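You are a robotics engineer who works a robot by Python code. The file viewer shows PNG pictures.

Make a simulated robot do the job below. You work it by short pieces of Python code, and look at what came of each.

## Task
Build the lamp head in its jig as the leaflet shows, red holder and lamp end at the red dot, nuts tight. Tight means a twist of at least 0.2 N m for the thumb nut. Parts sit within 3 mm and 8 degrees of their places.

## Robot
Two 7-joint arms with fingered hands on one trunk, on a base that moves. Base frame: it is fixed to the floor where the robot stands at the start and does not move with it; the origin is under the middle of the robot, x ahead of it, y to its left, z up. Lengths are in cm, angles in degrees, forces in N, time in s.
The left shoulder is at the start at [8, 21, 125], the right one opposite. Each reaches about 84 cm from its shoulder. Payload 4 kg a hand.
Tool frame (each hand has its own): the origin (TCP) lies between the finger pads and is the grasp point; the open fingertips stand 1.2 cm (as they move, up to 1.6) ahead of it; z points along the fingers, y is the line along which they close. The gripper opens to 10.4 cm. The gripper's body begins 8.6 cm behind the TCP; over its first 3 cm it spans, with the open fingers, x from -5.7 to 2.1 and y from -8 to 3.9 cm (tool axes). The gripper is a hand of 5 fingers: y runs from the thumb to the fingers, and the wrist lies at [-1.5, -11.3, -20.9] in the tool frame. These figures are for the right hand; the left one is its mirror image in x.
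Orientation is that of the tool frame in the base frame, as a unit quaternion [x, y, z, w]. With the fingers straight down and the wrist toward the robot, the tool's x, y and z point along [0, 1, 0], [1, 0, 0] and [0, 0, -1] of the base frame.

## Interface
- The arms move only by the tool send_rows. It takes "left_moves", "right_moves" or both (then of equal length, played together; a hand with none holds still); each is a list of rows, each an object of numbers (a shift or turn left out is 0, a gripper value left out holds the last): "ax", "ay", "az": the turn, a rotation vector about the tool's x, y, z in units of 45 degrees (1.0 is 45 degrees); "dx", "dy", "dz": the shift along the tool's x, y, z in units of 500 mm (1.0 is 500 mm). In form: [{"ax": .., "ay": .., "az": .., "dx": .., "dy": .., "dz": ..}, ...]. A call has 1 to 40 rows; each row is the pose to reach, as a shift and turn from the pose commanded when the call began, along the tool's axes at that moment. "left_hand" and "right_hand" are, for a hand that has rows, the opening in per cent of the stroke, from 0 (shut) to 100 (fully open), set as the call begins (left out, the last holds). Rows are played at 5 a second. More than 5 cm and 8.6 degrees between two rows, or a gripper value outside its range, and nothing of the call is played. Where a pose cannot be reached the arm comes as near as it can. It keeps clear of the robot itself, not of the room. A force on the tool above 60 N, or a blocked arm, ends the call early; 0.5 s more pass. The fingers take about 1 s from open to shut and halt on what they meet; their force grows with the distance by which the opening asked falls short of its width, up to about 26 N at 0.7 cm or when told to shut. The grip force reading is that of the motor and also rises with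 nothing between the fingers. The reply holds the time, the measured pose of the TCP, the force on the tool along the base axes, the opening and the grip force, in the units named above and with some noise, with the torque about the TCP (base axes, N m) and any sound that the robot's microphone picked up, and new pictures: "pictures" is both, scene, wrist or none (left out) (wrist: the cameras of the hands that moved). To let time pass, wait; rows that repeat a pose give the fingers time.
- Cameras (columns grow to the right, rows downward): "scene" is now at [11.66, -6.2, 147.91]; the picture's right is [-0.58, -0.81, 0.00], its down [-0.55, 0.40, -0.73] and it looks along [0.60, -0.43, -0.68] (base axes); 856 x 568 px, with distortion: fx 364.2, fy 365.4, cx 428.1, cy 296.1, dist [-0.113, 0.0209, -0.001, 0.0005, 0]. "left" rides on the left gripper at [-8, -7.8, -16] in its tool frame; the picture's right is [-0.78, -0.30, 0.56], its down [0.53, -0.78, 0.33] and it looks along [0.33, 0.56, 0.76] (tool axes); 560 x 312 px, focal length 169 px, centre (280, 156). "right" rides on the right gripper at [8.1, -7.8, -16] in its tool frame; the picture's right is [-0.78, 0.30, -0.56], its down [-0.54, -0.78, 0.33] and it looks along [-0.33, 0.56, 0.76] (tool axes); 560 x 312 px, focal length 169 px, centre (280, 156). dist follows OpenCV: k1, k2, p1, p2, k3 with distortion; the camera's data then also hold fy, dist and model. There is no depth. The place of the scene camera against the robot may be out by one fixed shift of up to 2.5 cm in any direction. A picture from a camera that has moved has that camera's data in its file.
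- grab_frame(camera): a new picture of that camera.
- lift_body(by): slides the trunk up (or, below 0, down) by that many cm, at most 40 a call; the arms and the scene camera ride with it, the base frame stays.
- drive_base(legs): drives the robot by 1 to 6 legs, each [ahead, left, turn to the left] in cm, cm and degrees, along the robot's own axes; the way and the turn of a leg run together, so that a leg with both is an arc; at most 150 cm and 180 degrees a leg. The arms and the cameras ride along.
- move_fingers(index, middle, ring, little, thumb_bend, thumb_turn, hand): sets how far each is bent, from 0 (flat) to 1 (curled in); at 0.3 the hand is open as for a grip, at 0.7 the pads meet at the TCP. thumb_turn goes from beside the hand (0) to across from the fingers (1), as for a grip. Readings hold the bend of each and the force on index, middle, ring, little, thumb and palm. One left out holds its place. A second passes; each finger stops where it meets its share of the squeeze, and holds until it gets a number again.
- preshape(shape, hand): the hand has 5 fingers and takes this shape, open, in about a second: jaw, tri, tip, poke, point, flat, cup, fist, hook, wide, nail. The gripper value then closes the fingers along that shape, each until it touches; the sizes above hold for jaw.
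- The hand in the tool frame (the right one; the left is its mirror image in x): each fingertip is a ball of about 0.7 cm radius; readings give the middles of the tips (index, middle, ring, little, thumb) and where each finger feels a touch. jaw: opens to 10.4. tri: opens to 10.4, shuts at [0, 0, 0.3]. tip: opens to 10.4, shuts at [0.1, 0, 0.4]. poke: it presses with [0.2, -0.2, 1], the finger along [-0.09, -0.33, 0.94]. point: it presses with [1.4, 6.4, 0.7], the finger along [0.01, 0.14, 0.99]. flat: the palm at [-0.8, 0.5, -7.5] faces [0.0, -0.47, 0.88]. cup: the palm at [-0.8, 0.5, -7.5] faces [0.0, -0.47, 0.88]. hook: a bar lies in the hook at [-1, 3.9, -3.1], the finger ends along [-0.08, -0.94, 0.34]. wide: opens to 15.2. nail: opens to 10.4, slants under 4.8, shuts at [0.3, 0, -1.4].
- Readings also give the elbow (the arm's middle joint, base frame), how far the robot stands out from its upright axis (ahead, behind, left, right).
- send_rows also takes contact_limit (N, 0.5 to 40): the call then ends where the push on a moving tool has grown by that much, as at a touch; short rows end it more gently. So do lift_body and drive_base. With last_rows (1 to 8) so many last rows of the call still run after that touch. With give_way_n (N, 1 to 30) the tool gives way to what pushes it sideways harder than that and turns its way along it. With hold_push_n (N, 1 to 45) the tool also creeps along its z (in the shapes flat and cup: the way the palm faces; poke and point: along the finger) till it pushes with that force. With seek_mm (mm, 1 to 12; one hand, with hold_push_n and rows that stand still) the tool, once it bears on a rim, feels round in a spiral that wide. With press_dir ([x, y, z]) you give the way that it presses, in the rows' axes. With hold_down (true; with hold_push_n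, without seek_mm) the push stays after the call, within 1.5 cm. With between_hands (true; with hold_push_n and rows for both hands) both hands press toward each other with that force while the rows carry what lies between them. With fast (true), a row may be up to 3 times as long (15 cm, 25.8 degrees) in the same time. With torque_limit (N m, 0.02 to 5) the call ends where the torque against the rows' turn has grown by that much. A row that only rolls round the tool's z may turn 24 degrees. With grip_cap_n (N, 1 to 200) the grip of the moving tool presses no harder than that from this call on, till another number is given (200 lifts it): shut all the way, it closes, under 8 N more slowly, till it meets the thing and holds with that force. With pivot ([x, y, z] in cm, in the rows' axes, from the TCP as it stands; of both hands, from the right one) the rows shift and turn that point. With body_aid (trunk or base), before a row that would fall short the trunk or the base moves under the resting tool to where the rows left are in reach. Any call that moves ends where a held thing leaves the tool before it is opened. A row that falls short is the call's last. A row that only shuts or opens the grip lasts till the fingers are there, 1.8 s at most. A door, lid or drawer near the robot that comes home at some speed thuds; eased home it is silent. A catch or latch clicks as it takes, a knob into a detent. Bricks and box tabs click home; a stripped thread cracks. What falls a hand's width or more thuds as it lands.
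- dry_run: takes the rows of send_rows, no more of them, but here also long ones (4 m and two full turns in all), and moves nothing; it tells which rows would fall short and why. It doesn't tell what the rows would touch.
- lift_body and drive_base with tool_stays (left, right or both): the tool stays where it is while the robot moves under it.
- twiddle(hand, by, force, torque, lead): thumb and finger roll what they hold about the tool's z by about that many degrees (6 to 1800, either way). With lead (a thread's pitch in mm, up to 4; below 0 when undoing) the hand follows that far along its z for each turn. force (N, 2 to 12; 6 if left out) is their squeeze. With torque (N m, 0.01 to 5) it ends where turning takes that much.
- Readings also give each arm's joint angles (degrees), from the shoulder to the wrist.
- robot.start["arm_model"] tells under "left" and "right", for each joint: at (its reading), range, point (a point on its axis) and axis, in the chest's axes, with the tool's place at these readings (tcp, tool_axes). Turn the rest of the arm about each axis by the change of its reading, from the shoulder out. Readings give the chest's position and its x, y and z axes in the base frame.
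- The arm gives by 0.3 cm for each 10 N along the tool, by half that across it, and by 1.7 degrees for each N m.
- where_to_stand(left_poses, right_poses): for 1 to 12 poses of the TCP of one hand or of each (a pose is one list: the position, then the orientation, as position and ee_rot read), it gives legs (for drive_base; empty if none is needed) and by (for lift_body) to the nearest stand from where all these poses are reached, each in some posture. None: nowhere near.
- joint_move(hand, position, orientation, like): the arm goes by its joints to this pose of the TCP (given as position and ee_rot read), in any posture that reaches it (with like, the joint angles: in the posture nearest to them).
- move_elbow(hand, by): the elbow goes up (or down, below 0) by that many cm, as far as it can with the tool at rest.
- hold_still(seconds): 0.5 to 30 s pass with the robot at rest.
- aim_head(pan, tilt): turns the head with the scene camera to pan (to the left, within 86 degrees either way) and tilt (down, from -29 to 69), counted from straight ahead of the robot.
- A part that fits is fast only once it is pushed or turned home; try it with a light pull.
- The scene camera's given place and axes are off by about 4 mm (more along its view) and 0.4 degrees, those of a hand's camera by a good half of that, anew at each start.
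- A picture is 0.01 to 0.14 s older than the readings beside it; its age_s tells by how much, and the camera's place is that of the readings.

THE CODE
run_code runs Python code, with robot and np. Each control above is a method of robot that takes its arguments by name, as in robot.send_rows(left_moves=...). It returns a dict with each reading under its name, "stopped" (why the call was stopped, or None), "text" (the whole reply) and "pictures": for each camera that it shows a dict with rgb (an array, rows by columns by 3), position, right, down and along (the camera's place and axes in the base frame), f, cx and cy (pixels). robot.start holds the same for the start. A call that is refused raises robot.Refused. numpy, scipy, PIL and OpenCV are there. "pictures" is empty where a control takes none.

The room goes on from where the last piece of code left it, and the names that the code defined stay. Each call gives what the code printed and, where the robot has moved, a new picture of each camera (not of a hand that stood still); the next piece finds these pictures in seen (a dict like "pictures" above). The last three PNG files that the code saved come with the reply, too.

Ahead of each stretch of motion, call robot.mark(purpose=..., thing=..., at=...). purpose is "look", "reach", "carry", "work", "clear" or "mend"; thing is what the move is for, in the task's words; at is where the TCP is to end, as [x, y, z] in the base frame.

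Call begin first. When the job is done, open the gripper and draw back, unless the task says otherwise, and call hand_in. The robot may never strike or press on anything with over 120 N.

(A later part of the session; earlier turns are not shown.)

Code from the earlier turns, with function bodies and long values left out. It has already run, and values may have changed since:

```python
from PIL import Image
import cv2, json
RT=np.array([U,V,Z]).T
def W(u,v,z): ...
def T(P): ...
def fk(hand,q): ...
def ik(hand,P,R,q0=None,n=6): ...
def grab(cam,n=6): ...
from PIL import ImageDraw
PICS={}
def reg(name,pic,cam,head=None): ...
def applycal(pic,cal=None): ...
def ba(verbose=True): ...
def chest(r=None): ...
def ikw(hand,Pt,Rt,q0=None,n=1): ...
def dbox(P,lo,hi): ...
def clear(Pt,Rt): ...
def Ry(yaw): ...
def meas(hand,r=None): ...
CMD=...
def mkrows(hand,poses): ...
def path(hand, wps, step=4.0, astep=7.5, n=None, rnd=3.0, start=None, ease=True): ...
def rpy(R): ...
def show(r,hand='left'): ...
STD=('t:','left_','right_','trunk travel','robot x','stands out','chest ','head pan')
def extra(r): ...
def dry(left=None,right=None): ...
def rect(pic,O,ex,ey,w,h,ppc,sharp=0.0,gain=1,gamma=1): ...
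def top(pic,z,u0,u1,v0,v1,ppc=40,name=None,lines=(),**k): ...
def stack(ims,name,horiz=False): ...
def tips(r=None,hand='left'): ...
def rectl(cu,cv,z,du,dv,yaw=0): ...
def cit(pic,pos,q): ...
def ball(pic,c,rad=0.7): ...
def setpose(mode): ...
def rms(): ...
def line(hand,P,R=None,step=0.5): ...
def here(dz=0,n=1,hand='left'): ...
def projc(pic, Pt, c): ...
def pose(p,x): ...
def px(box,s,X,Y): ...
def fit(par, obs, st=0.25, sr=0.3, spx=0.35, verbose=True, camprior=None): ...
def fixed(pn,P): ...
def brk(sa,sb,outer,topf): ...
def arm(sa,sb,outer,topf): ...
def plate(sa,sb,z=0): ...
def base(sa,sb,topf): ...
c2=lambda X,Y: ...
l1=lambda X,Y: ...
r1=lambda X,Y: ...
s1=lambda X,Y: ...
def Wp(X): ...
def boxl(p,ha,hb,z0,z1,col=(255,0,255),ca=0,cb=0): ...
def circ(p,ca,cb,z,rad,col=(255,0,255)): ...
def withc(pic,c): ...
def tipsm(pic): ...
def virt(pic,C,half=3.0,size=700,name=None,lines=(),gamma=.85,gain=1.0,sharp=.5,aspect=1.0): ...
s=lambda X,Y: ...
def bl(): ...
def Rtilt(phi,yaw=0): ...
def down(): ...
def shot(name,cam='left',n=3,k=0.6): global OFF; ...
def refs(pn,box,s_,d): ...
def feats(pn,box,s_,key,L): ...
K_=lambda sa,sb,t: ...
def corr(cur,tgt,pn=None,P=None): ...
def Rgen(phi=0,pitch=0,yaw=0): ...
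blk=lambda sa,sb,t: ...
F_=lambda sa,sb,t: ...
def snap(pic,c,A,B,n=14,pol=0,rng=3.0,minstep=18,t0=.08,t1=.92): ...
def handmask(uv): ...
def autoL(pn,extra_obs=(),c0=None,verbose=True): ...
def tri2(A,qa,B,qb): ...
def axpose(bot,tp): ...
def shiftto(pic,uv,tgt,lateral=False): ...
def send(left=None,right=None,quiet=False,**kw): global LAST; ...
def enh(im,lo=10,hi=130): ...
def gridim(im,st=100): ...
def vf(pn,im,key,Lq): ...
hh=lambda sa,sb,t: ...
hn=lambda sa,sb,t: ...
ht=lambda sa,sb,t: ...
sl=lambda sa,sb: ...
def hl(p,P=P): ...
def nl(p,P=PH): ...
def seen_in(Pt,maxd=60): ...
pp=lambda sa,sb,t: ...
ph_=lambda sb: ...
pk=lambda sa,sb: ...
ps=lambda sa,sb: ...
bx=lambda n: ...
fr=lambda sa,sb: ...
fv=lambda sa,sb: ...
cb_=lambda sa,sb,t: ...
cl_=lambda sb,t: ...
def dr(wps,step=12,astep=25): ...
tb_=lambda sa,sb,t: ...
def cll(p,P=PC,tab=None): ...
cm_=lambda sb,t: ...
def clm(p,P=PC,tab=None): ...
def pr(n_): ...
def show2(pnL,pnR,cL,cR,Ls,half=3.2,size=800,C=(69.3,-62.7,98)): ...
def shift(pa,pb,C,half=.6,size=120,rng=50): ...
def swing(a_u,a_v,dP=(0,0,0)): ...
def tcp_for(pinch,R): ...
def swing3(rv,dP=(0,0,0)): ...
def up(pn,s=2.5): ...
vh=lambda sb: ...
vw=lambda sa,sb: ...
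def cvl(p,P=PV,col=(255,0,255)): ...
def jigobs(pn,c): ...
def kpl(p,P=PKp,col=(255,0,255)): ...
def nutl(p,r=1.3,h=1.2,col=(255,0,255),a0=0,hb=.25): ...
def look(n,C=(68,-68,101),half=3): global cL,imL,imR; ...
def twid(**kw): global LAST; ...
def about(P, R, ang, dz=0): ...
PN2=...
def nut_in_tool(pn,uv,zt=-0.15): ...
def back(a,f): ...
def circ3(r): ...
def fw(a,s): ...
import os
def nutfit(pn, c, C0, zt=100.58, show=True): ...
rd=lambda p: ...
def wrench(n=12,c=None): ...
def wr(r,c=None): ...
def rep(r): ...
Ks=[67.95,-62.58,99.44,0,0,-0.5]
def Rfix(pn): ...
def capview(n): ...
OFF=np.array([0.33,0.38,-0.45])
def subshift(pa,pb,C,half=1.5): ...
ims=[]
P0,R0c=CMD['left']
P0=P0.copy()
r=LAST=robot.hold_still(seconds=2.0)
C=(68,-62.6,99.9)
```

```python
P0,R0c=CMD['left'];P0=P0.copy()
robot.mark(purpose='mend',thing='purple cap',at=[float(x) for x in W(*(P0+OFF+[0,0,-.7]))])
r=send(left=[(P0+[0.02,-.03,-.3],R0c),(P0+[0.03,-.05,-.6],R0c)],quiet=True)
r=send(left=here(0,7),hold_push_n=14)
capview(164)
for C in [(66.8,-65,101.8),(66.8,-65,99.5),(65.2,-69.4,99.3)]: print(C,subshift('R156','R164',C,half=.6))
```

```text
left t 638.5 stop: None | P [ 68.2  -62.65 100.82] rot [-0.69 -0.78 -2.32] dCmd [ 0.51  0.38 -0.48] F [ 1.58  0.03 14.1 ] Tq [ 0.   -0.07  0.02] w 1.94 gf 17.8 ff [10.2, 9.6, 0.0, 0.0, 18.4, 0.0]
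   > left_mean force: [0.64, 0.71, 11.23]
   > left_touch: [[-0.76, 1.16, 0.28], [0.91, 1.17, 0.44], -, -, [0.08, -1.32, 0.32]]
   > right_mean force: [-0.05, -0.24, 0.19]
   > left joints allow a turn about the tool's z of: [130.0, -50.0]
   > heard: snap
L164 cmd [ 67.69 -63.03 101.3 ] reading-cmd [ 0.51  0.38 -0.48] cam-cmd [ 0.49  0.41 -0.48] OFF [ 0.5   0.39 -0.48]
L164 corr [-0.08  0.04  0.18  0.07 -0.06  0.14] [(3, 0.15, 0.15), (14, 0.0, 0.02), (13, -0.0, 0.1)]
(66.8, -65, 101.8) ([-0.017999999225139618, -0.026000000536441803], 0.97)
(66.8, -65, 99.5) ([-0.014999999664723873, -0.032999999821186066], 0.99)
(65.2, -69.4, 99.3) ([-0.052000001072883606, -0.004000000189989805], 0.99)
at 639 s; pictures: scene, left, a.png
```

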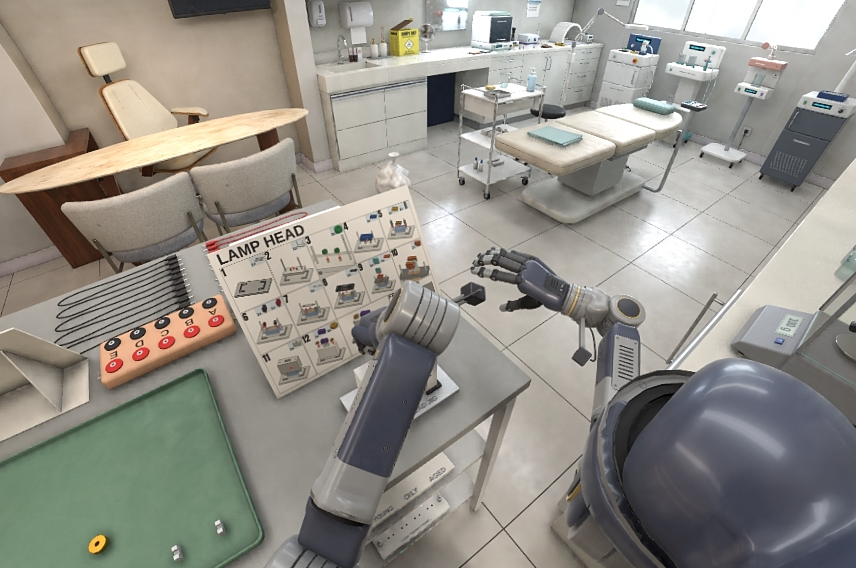

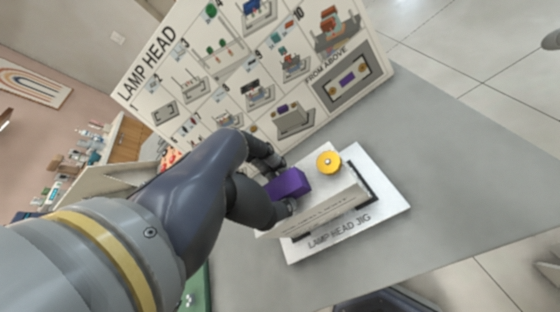

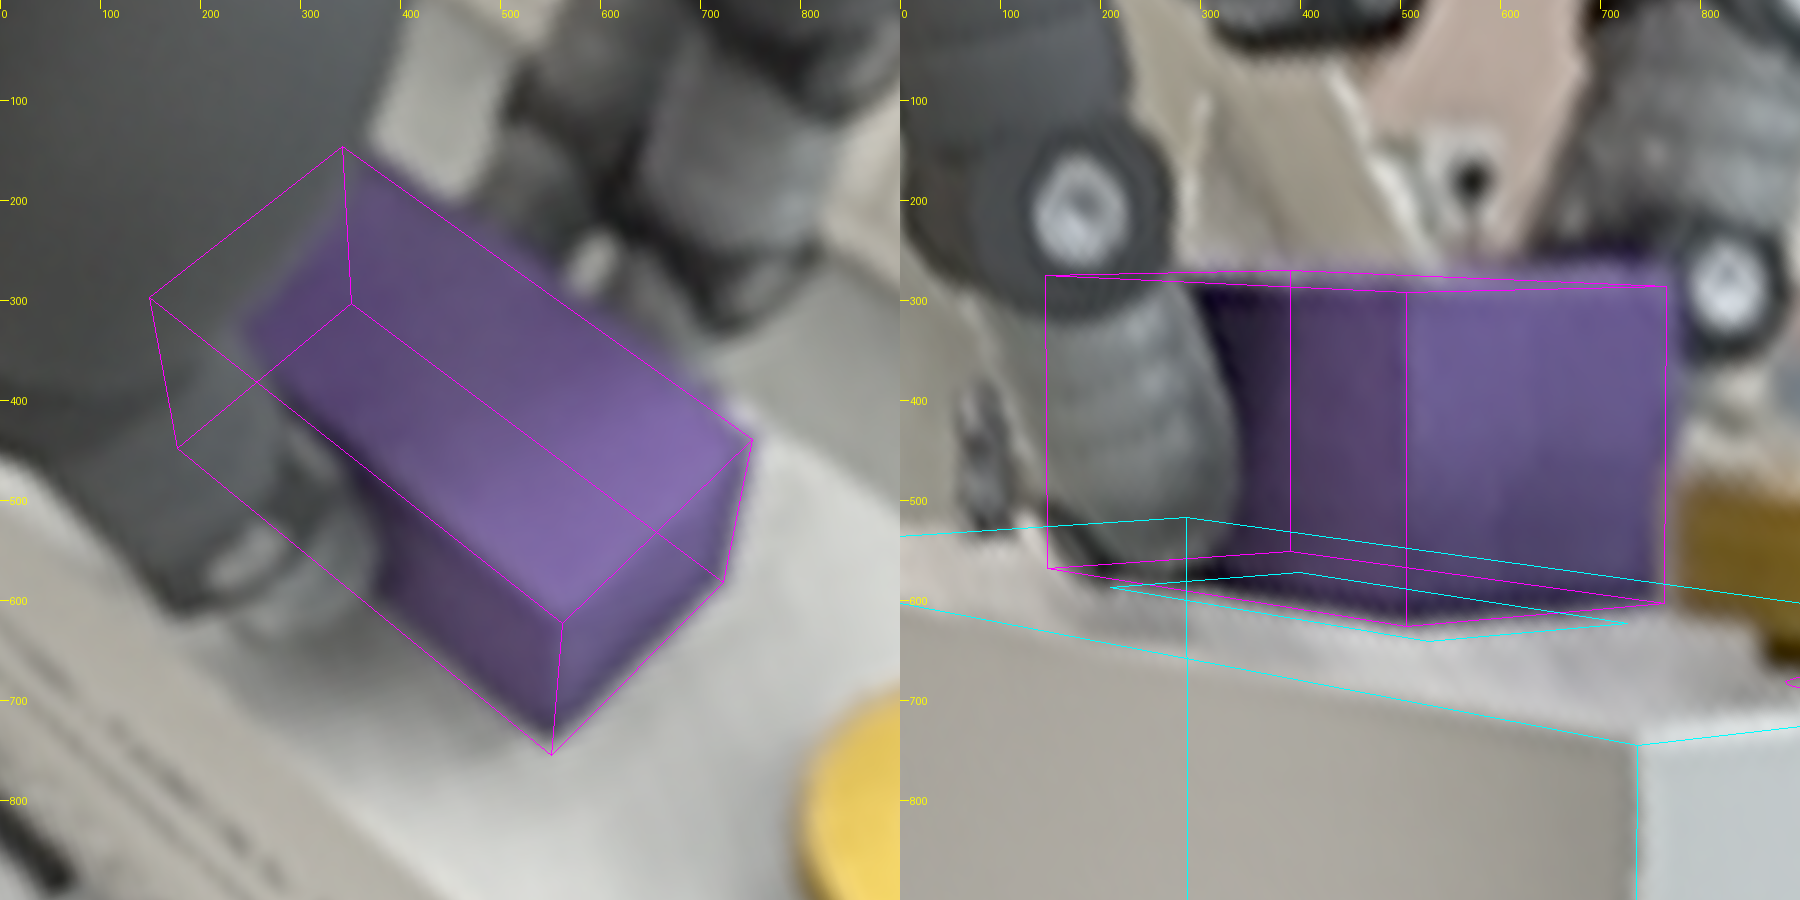

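```python
P0,R0c=CMD['left']
robot.mark(purpose='clear',thing='purple cap',at=[float(x) for x in W(68.2,-62.3,105)])
r=send(left=here(.35)+here(.65)+here(.8))
Pm=meas('left')[0];OFF=np.array([-.14,-.2,.05]);CMD['left']=(np.array([CMD['left'][0][0]+.47,CMD['left'][0][1]+.59,Pm[2]-.05-max(0,r['left_ft_force'][2])/14]),CMD['left'][1]);print(CMD['left'][0])
P0,R0c=CMD['left']
RN=Ry(-15);H=np.array([72.25,-9.12,92.5])
rows=here(0.05,2)+here(.5)+path('left',[((68.3,-62.3,105),None),((69,-50,105.5),Ry(-5)),((72,-14,97),RN),(H,RN)],step=4,rnd=2,start=(P0+[0,0,.5],R0c))
print(len(rows),robot.dry_run(left_moves=mkrows('left',rows))['text'][:60])
r=send(left=rows[:6],left_hand=44)
robot.mark(purpose='reach',thing='thumb nut',at=[float(x) for x in W(72.2,-9.15,87.7)])
r=send(left=rows[6:])
LAST=robot.preshape(shape='nail',hand='left')
r=send(left=path('left',[((72.25,-9.12,89.5),RN)],step=1.0),left_hand=36)
shot('L165','left',8,k=1);shot('R165','right',10)
p_=PICS['L165'];tp=tipsm(p_);print(tp[[0,4]],r['left_fingertips']);print('before',tipsm(PICS['L123'])[[0,4]],PICS['L123']['tcpm'],p_['tcpm'])
NB=np.array([71.86,-9.32,88.42,0,0,0]);N0=np.array([71.87,-15.31,88.42,0,0,0]);q_=PICS['L123'];tq=tipsm(q_)
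a=gridim(virt(p_,(71.86,-9.32,89.8),half=4,size=800,lines=nutl(NB,h=1.25,a0=0)+[ball(p_,W(*tp[0])),ball(p_,W(*tp[4]))]))
b=gridim(virt(q_,(71.87,-15.31,89.8),half=4,size=800,lines=nutl(N0,h=1.25,a0=0)+[ball(q_,W(*tq[0])),ball(q_,W(*tq[4]))]));stack([a,b],'a.png',True)
C=(68,-62.6,100.3)
stack([gridim(virt(Rfix(p),C,half=2.2,aspect=2.6,size=400,gamma=.7)) for p in('R123','R165')],'b.png')
```

```text
left t 639.4 stop: None | P [ 68.11 -62.63 100.89] rot [-0.52 -0.34 -2.32] dCmd [ 0.42  0.4  -1.21] F [ 2.92 -0.44  2.1 ] Tq [ 0.04 -0.11  0.01] w 1.87 gf 17.4 ff [9.7, 8.6, 0.0, 0.0, 15.5, 0.0]
   > left_touch: [[-0.74, 1.2, 0.47], [0.93, 1.22, 0.38], -, -, [0.11, -1.26, 0.29]]
   > left joints allow a turn about the tool's z of: [130.0, -50.0]
[ 68.16 -62.44 100.69]
20 every row is in reach
left fingertips at the last pose, as n
left t 642.1 stop: None | P [ 68.69 -55.97 105.2 ] rot [-0.64 -0.11 -4.13] dCmd [ 0.03 -0.01 -0.06] F [0.12 0.26 0.3 ] Tq [-0.02 -0.01  0.03] w 4.55 gf 0.0 ff [0.0, 0.0, 0.1, 0.0, 0.1, 0.0]
   > left joints allow a turn about the tool's z of: [150.0, -80.0]
left t 645.5 stop: None | P [72.81 -9.25 92.26] rot [ -0.2   -0.28 -15.79] dCmd [ 0.56 -0.13 -0.24] F [-1.36 -0.06 -0.5 ] Tq [ 0.03 -0.02  0.03] w 4.55 gf 0.0 ff [0.0, 0.0, 0.1, 0.0, 0.0, 0.0]
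   > left joints allow a turn about the tool's z of: [170.0, -220.0]
left t 648.0 stop: None | P [72.85 -9.3  89.32] rot [ -0.23  -0.12 -15.79] dCmd [ 0.6  -0.18 -0.18] F [ 0.05  0.44 -0.4 ] Tq [-0.03 -0.   -0.01] w 3.84 gf 0.0 ff [0.0, 0.1, 0.0, 0.0, 0.1, 0.0]
   > left joints allow a turn about the tool's z of: [160.0, -210.0]
L165 cmd [72.25 -9.12 89.5 ] reading-cmd [ 0.6  -0.18 -0.18] cam-cmd [ 0.49 -0.34 -0.29] OFF [ 0.54 -0.26 -0.23]
[[ 75.09 -10.21  90.69]
 [ 70.24  -8.87  90.79]] [[-0.18, 2.44, -1.42], [0.79, -0.36, -4.69], [2.53, -0.64, -5.64], [3.65, -0.86, -6.25], [-0.2, -2.59, -1.53]]
before [[ 74.58 -15.86  90.63]
 [ 69.27 -14.43  90.73]] [ 71.98 -15.07  89.23] [72.79 -9.38 89.27]
at 648 s; pictures: scene, left, a.png, b.png
```

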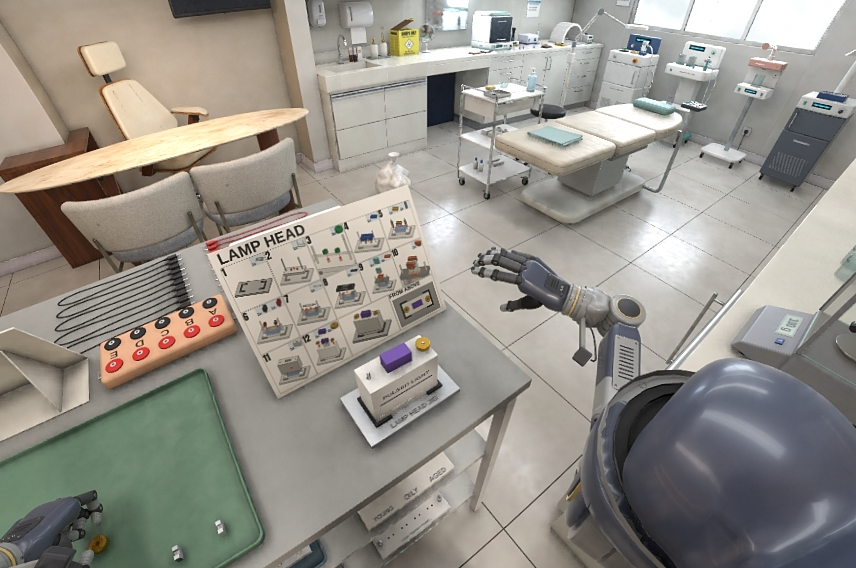

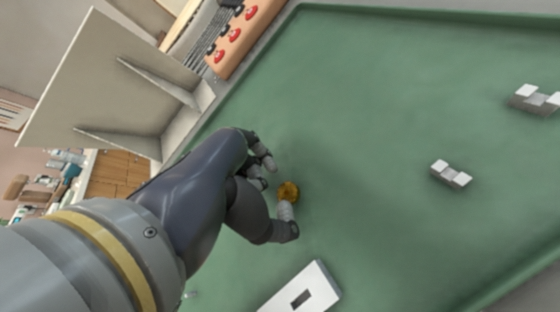

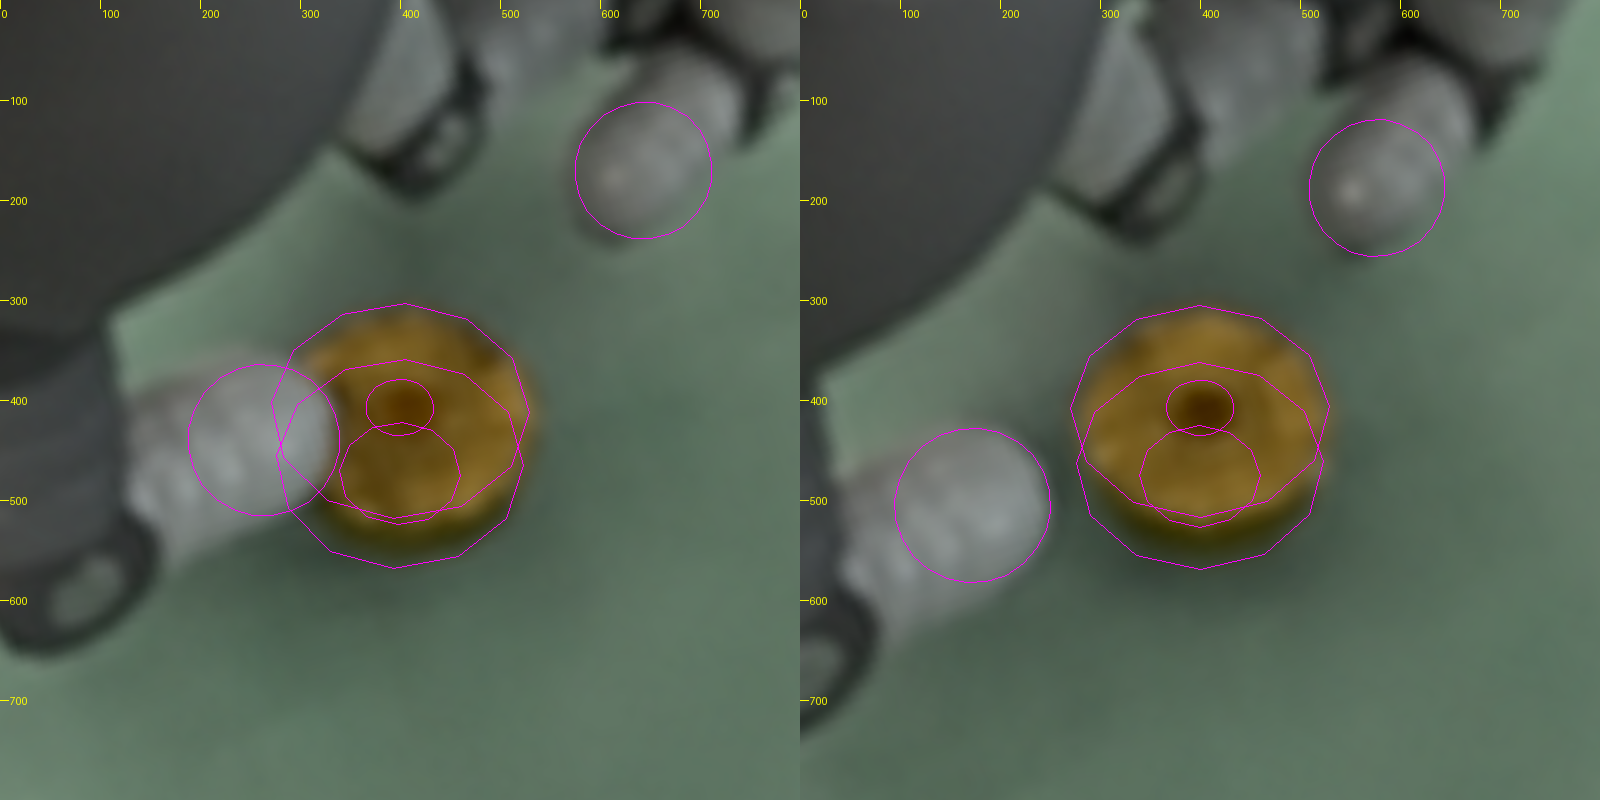

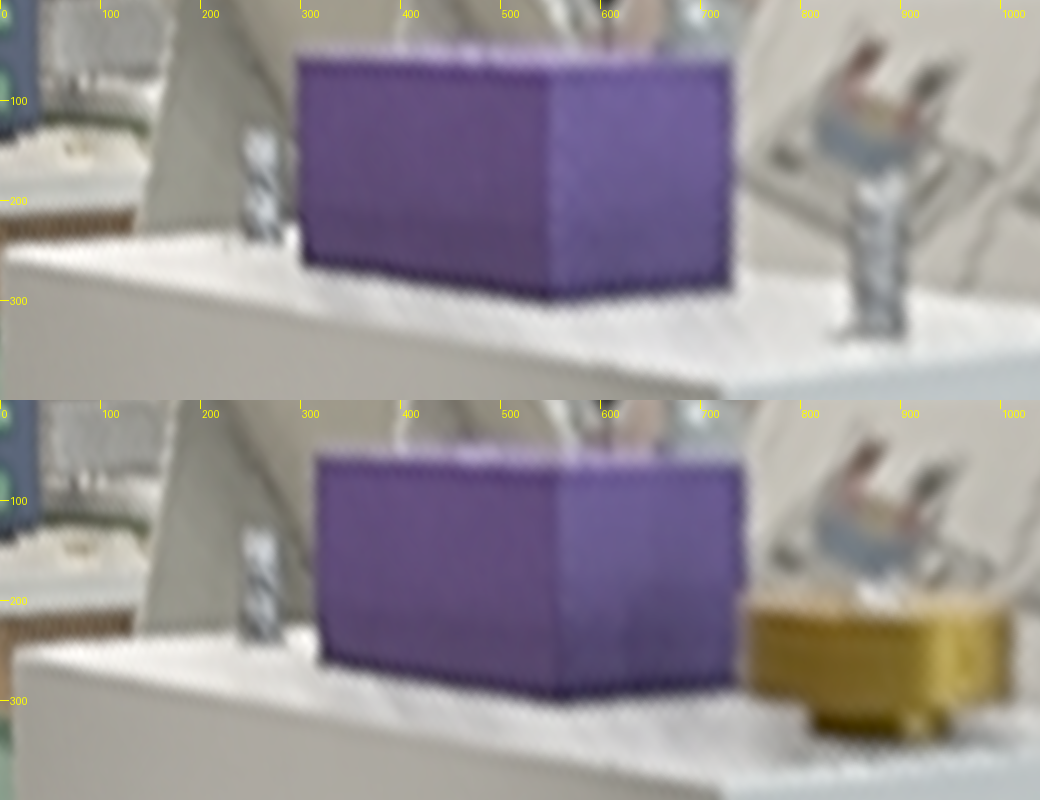

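```python
P0=CMD['left'][0].copy();G=np.array([P0[0]-.77,P0[1]+.22,88.15])
rows=[(np.r_[P0[:2]*.5+G[:2]*.5,89.5],RN),(np.r_[G[:2],89.35],RN),(np.r_[G[:2],89.0],RN),(np.r_[G[:2],88.55],RN),(G,RN)]
r=send(left=rows,contact_limit=4)
r=send(left=here(0,4),hold_push_n=3)
r=send(left=here(0,5),left_hand=0,grip_cap_n=6,hold_push_n=3)
robot.mark(purpose='carry',thing='thumb nut',at=[float(x) for x in W(68,-57.2,100)])
r=send(left=here(.6)+here(1.4)+here(2.2)+here(2.6))
shot('L166','left',8,k=1)
ims=[]
for pn in('L166','L124'):
    p_=PICS[pn];Rt=RT.T@p_['Rt'];c=p_['tcpm']+Rt@np.array([-.29,-.05,-.6]);print(p_['tips'][[0,4]].tolist(),p_['tcpm'])
    ims.append(gridim(virt(p_,c+[0,0,.6],half=3.5,size=800,gamma=.7,lines=nutl(np.r_[c,0,0,0],h=1.25,a0=0))))
stack(ims,'a.png',True)
```

```text
left t 650.0 stop: None | P [72.07 -9.15 87.88] rot [ -0.29  -0.22 -15.63] dCmd [ 0.59 -0.25 -0.27] F [0.44 0.26 0.  ] Tq [-0.01 -0.01  0.01] w 3.74 gf 0.1 ff [0.0, 0.0, 0.0, 0.0, 0.0, 0.0]
   > left joints allow a turn about the tool's z of: [160.0, -220.0]
left t 651.3 stop: None | P [72.06 -9.18 87.68] rot [ -0.1   -0.35 -15.79] dCmd [ 0.58 -0.28 -0.23] F [ 0.63 -1.47  2.5 ] Tq [-0.01 -0.03 -0.07] w 3.83 gf 0.0 ff [3.4, 0.0, 0.0, 0.0, 0.2, 0.1]
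   > left_mean force: [0.09, -0.23, 1.62]
   > left_touch: [[-0.52, 2.18, -0.63], -, -, -, -]
   > right_mean force: [0.06, -0.41, -0.05]
   > left joints allow a turn about the tool's z of: [160.0, -220.0]
left t 652.8 stop: None | P [72.08 -9.16 87.68] rot [ -0.13  -0.19 -15.63] dCmd [ 0.6  -0.26 -0.23] F [2.17 0.78 3.7 ] Tq [-0.02 -0.01  0.02] w 2.08 gf 6.1 ff [7.0, 0.0, 0.0, 0.0, 5.4, 0.0]
   > left_mean force: [0.79, -0.27, 3.35]
   > left_touch: [[-0.4, 1.38, -1.23], -, -, -, [-0.33, -1.22, -1.43]]
   > right_mean force: [0.18, 0.11, -0.28]
   > left joints allow a turn about the tool's z of: [160.0, -220.0]
left t 654.1 stop: None | P [72.   -9.07 90.16] rot [  0.03  -0.16 -15.79] dCmd [ 0.52 -0.17 -0.35] F [-0.67  0.4  -0.5 ] Tq [ 0.01 -0.03 -0.01] w 1.91 gf 6.4 ff [5.3, 0.1, 0.0, 0.1, 5.2, 0.0]
   > left_touch: [[-0.28, 1.21, -1.45], -, -, -, [-0.26, -1.21, -1.6]]
   > left joints allow a turn about the tool's z of: [170.0, -220.0]
L166 cmd [71.48 -8.9  90.51] reading-cmd [ 0.52 -0.17 -0.35] cam-cmd [ 0.39 -0.4  -0.52] OFF [ 0.46 -0.29 -0.44]
[[-0.32, 1.68, -1.37], [-0.32, -1.81, -1.43]] [71.94 -9.19 90.07]
[[-0.25, 1.65, -1.3], [-0.34, -1.81, -1.47]] [ 71.93 -15.19  90.13]
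at 654 s; pictures: scene, left, a.png
```

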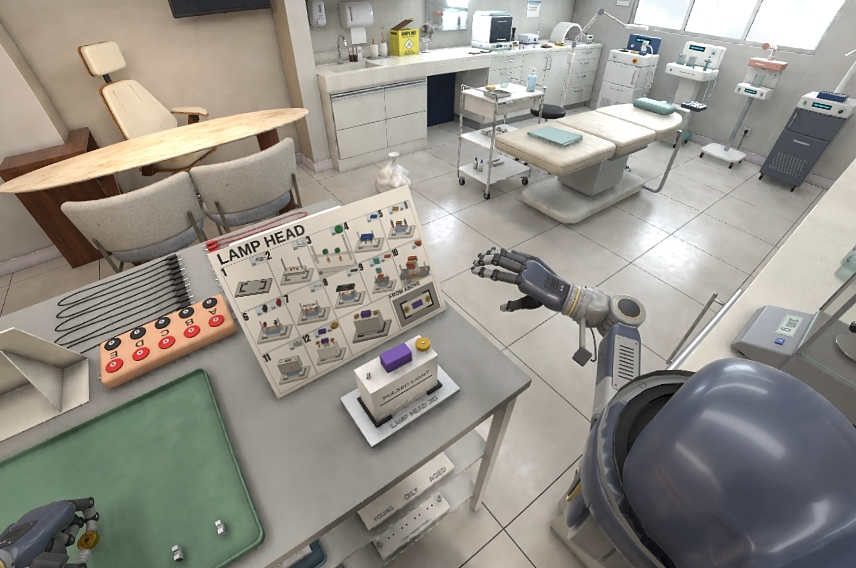

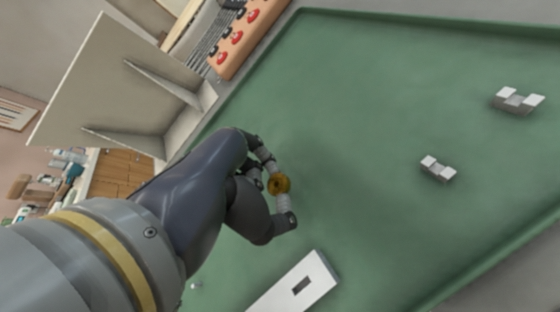

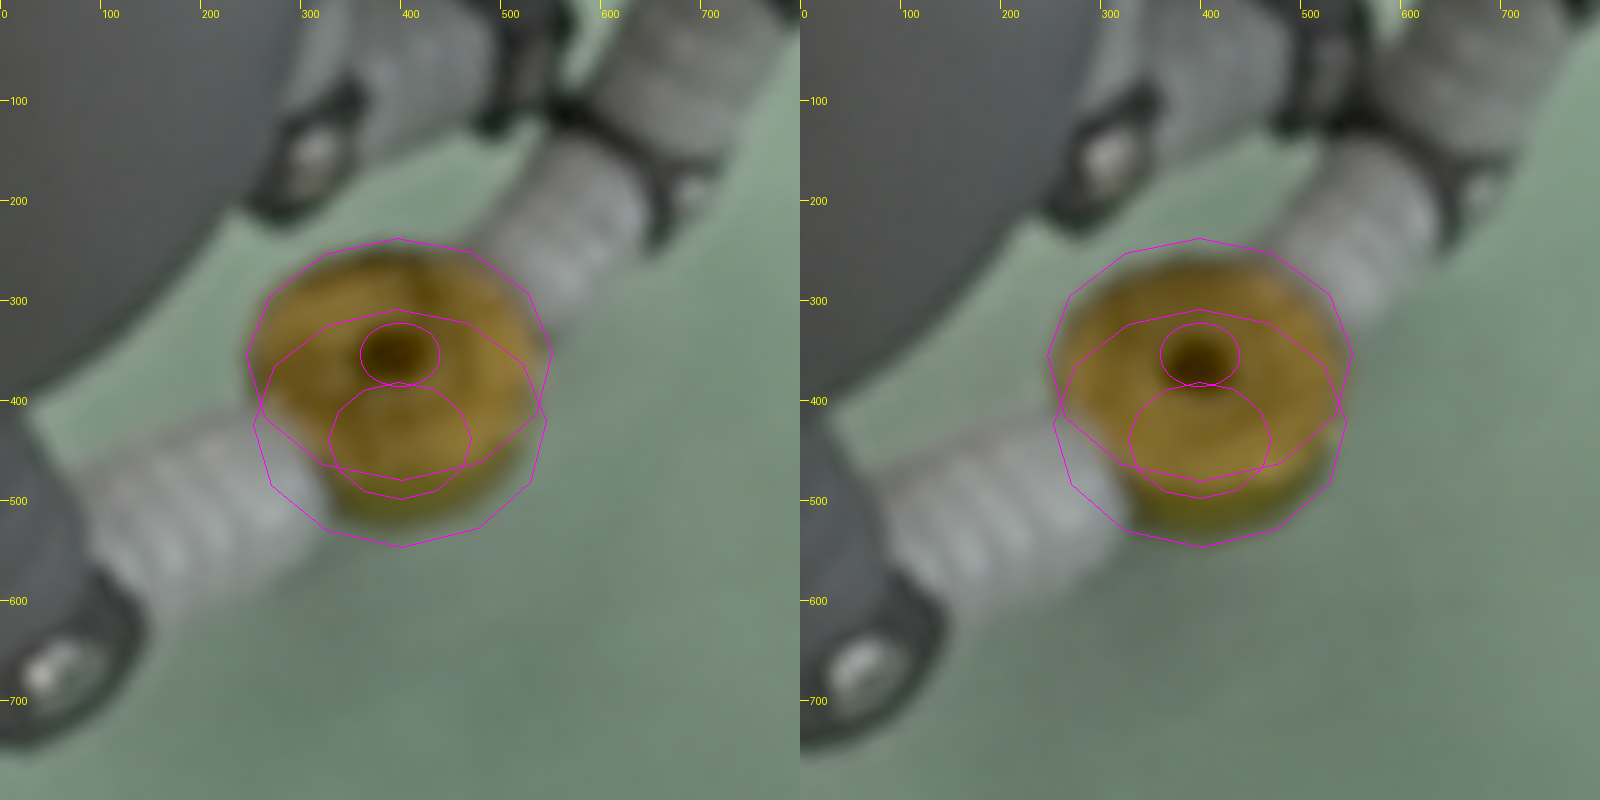

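```python
OFF=PICS['L124']['tcpm']-PICS['L124']['cmd'];print(OFF,PICS['L125']['tcpm']-PICS['L125']['cmd'],PICS['L127']['cmd'],PICS['L127']['tcpm'])
CMD['left']=(PICS['L166']['tcpm']-OFF+[.03,.06,.05],CMD['left'][1])
H=np.array([68.36,-57.1,100.95]);RL=Ry(5)
rows=path('left',[((71.5,-16,96),None),((68.8,-42,103.5),Ry(0)),((68.36,-56.6,103.2),RL),(H,RL)],step=3.8,rnd=2.5)
print(len(rows),robot.dry_run(left_moves=mkrows('left',rows))['text'][:60],[np.round(p,1) for p,_ in rows[-5:]])
r=send(left=rows)
shot('L167','left',8,k=1);shot('R167','right',12)
cL=autoL('L167');p_=PICS['L167'];Rt=RT.T@p_['Rt'];c=p_['tcpm']+cL[:3]+Rt@np.array([-.29,-.05,-.6]);print('nut',c)
rod=[(Wp([[68.03,-57.22,99.3],[68.03,-57.22,100.85]]),(255,0,0))]
imL=gridim(virt(withc(p_,cL),(68,-57.7,100.5),half=4.5,size=900,gamma=.7,lines=nutl(np.r_[c,0,0,0],h=1.25)+rod))
imR=gridim(virt(Rfix('R167'),(68,-57.2,101),half=3.2,size=900,gamma=.7,lines=nutl(np.r_[c,0,0,0],h=1.25)+rod));stack([imL,imR],'a.png',True)
```

```text
[-0.35 -0.02 -0.32] [-0.13  0.13 -0.22] [ 68.43 -68.09  99.36] [ 68.41 -68.05  99.24]
16 every row is in reach
left fingertips at the last pose, as n [array([ 68.6, -47.2, 103.4]), array([ 68.5, -50.8, 103.3]), array([ 68.4, -54.4, 103.2]), array([ 68.4, -56.8, 102.2]), array([ 68.4, -57.1, 101. ])]
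left t 657.7 stop: None | P [ 67.52 -57.06 101.04] rot [-0.36 -0.31  4.01] dCmd [-0.84  0.04  0.09] F [-0.21  0.88 -0.3 ] Tq [-0.01  0.05  0.02] w 1.9 gf 6.3 ff [5.2, 0.1, 0.0, 0.0, 5.0, 0.1]
   > left_touch: [[-0.22, 1.19, -1.41], -, -, -, [-0.27, -1.16, -1.5]]
   > left joints allow a turn about the tool's z of: [160.0, -80.0]
L167 cmd [ 68.36 -57.1  100.95] reading-cmd [-0.84  0.04  0.09] cam-cmd [-0.85 -0.19  0.06] OFF [-0.85 -0.08  0.07]
L167 corr [-0.07  0.05 -0.02  0.1   0.04 -0.06] [(14, -0.04, 0.09), (14, -0.02, 0.11)]
nut [ 67.41 -57.41 101.61]
at 658 s; pictures: scene, left, a.png
```

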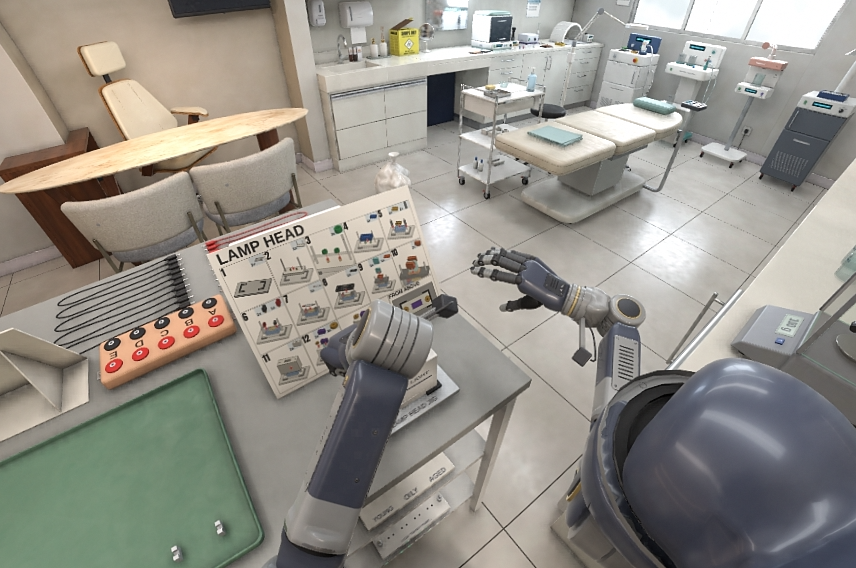

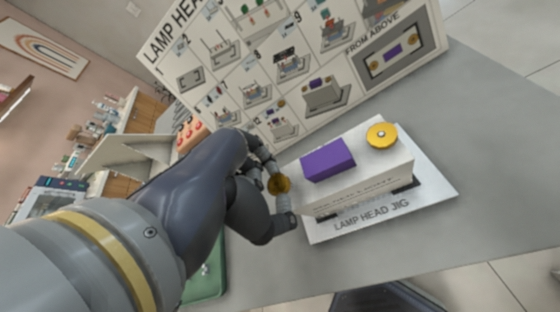

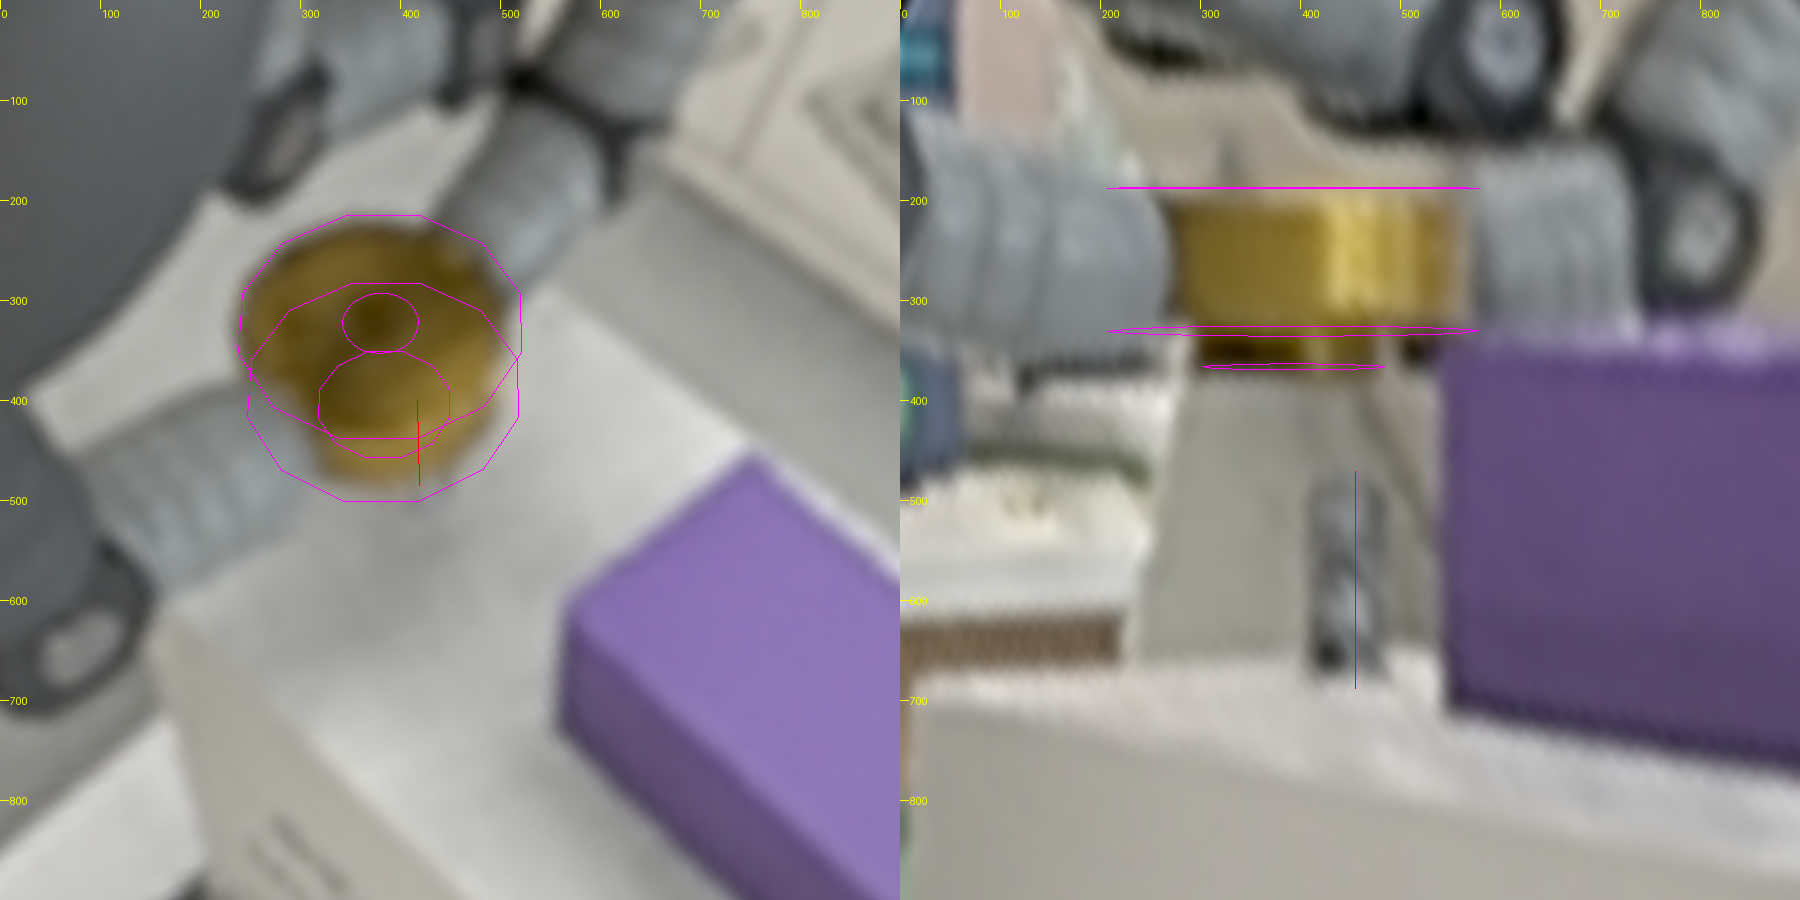

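```python
NRr=np.array([67.98,-68.27,99.35,0,0,0])
Ls=cvl(PN2['V'],PN2,(0,255,255))+nutl(NRr,h=1.27)+kpl(Ks,PN2,(255,255,0))
gridim(virt(withc(PICS['L167'],cL),(68,-62.5,98),half=10,size=1500,gamma=.7,lines=Ls)).save('a.png')
c133=PN2['@L133']
gridim(virt(withc(PICS['L153'],autoL('L153')),(68,-62.5,98),half=10,size=1500,gamma=.7,lines=Ls)).save('b.png')
```

```text
L153 corr [-0.06  0.09  0.11  0.1  -0.05  0.02] [(2, 0.08, 0.08), (14, 0.0, 0.0), (13, -0.07, 0.08)]
at 658 s; pictures: a.png, b.png
```

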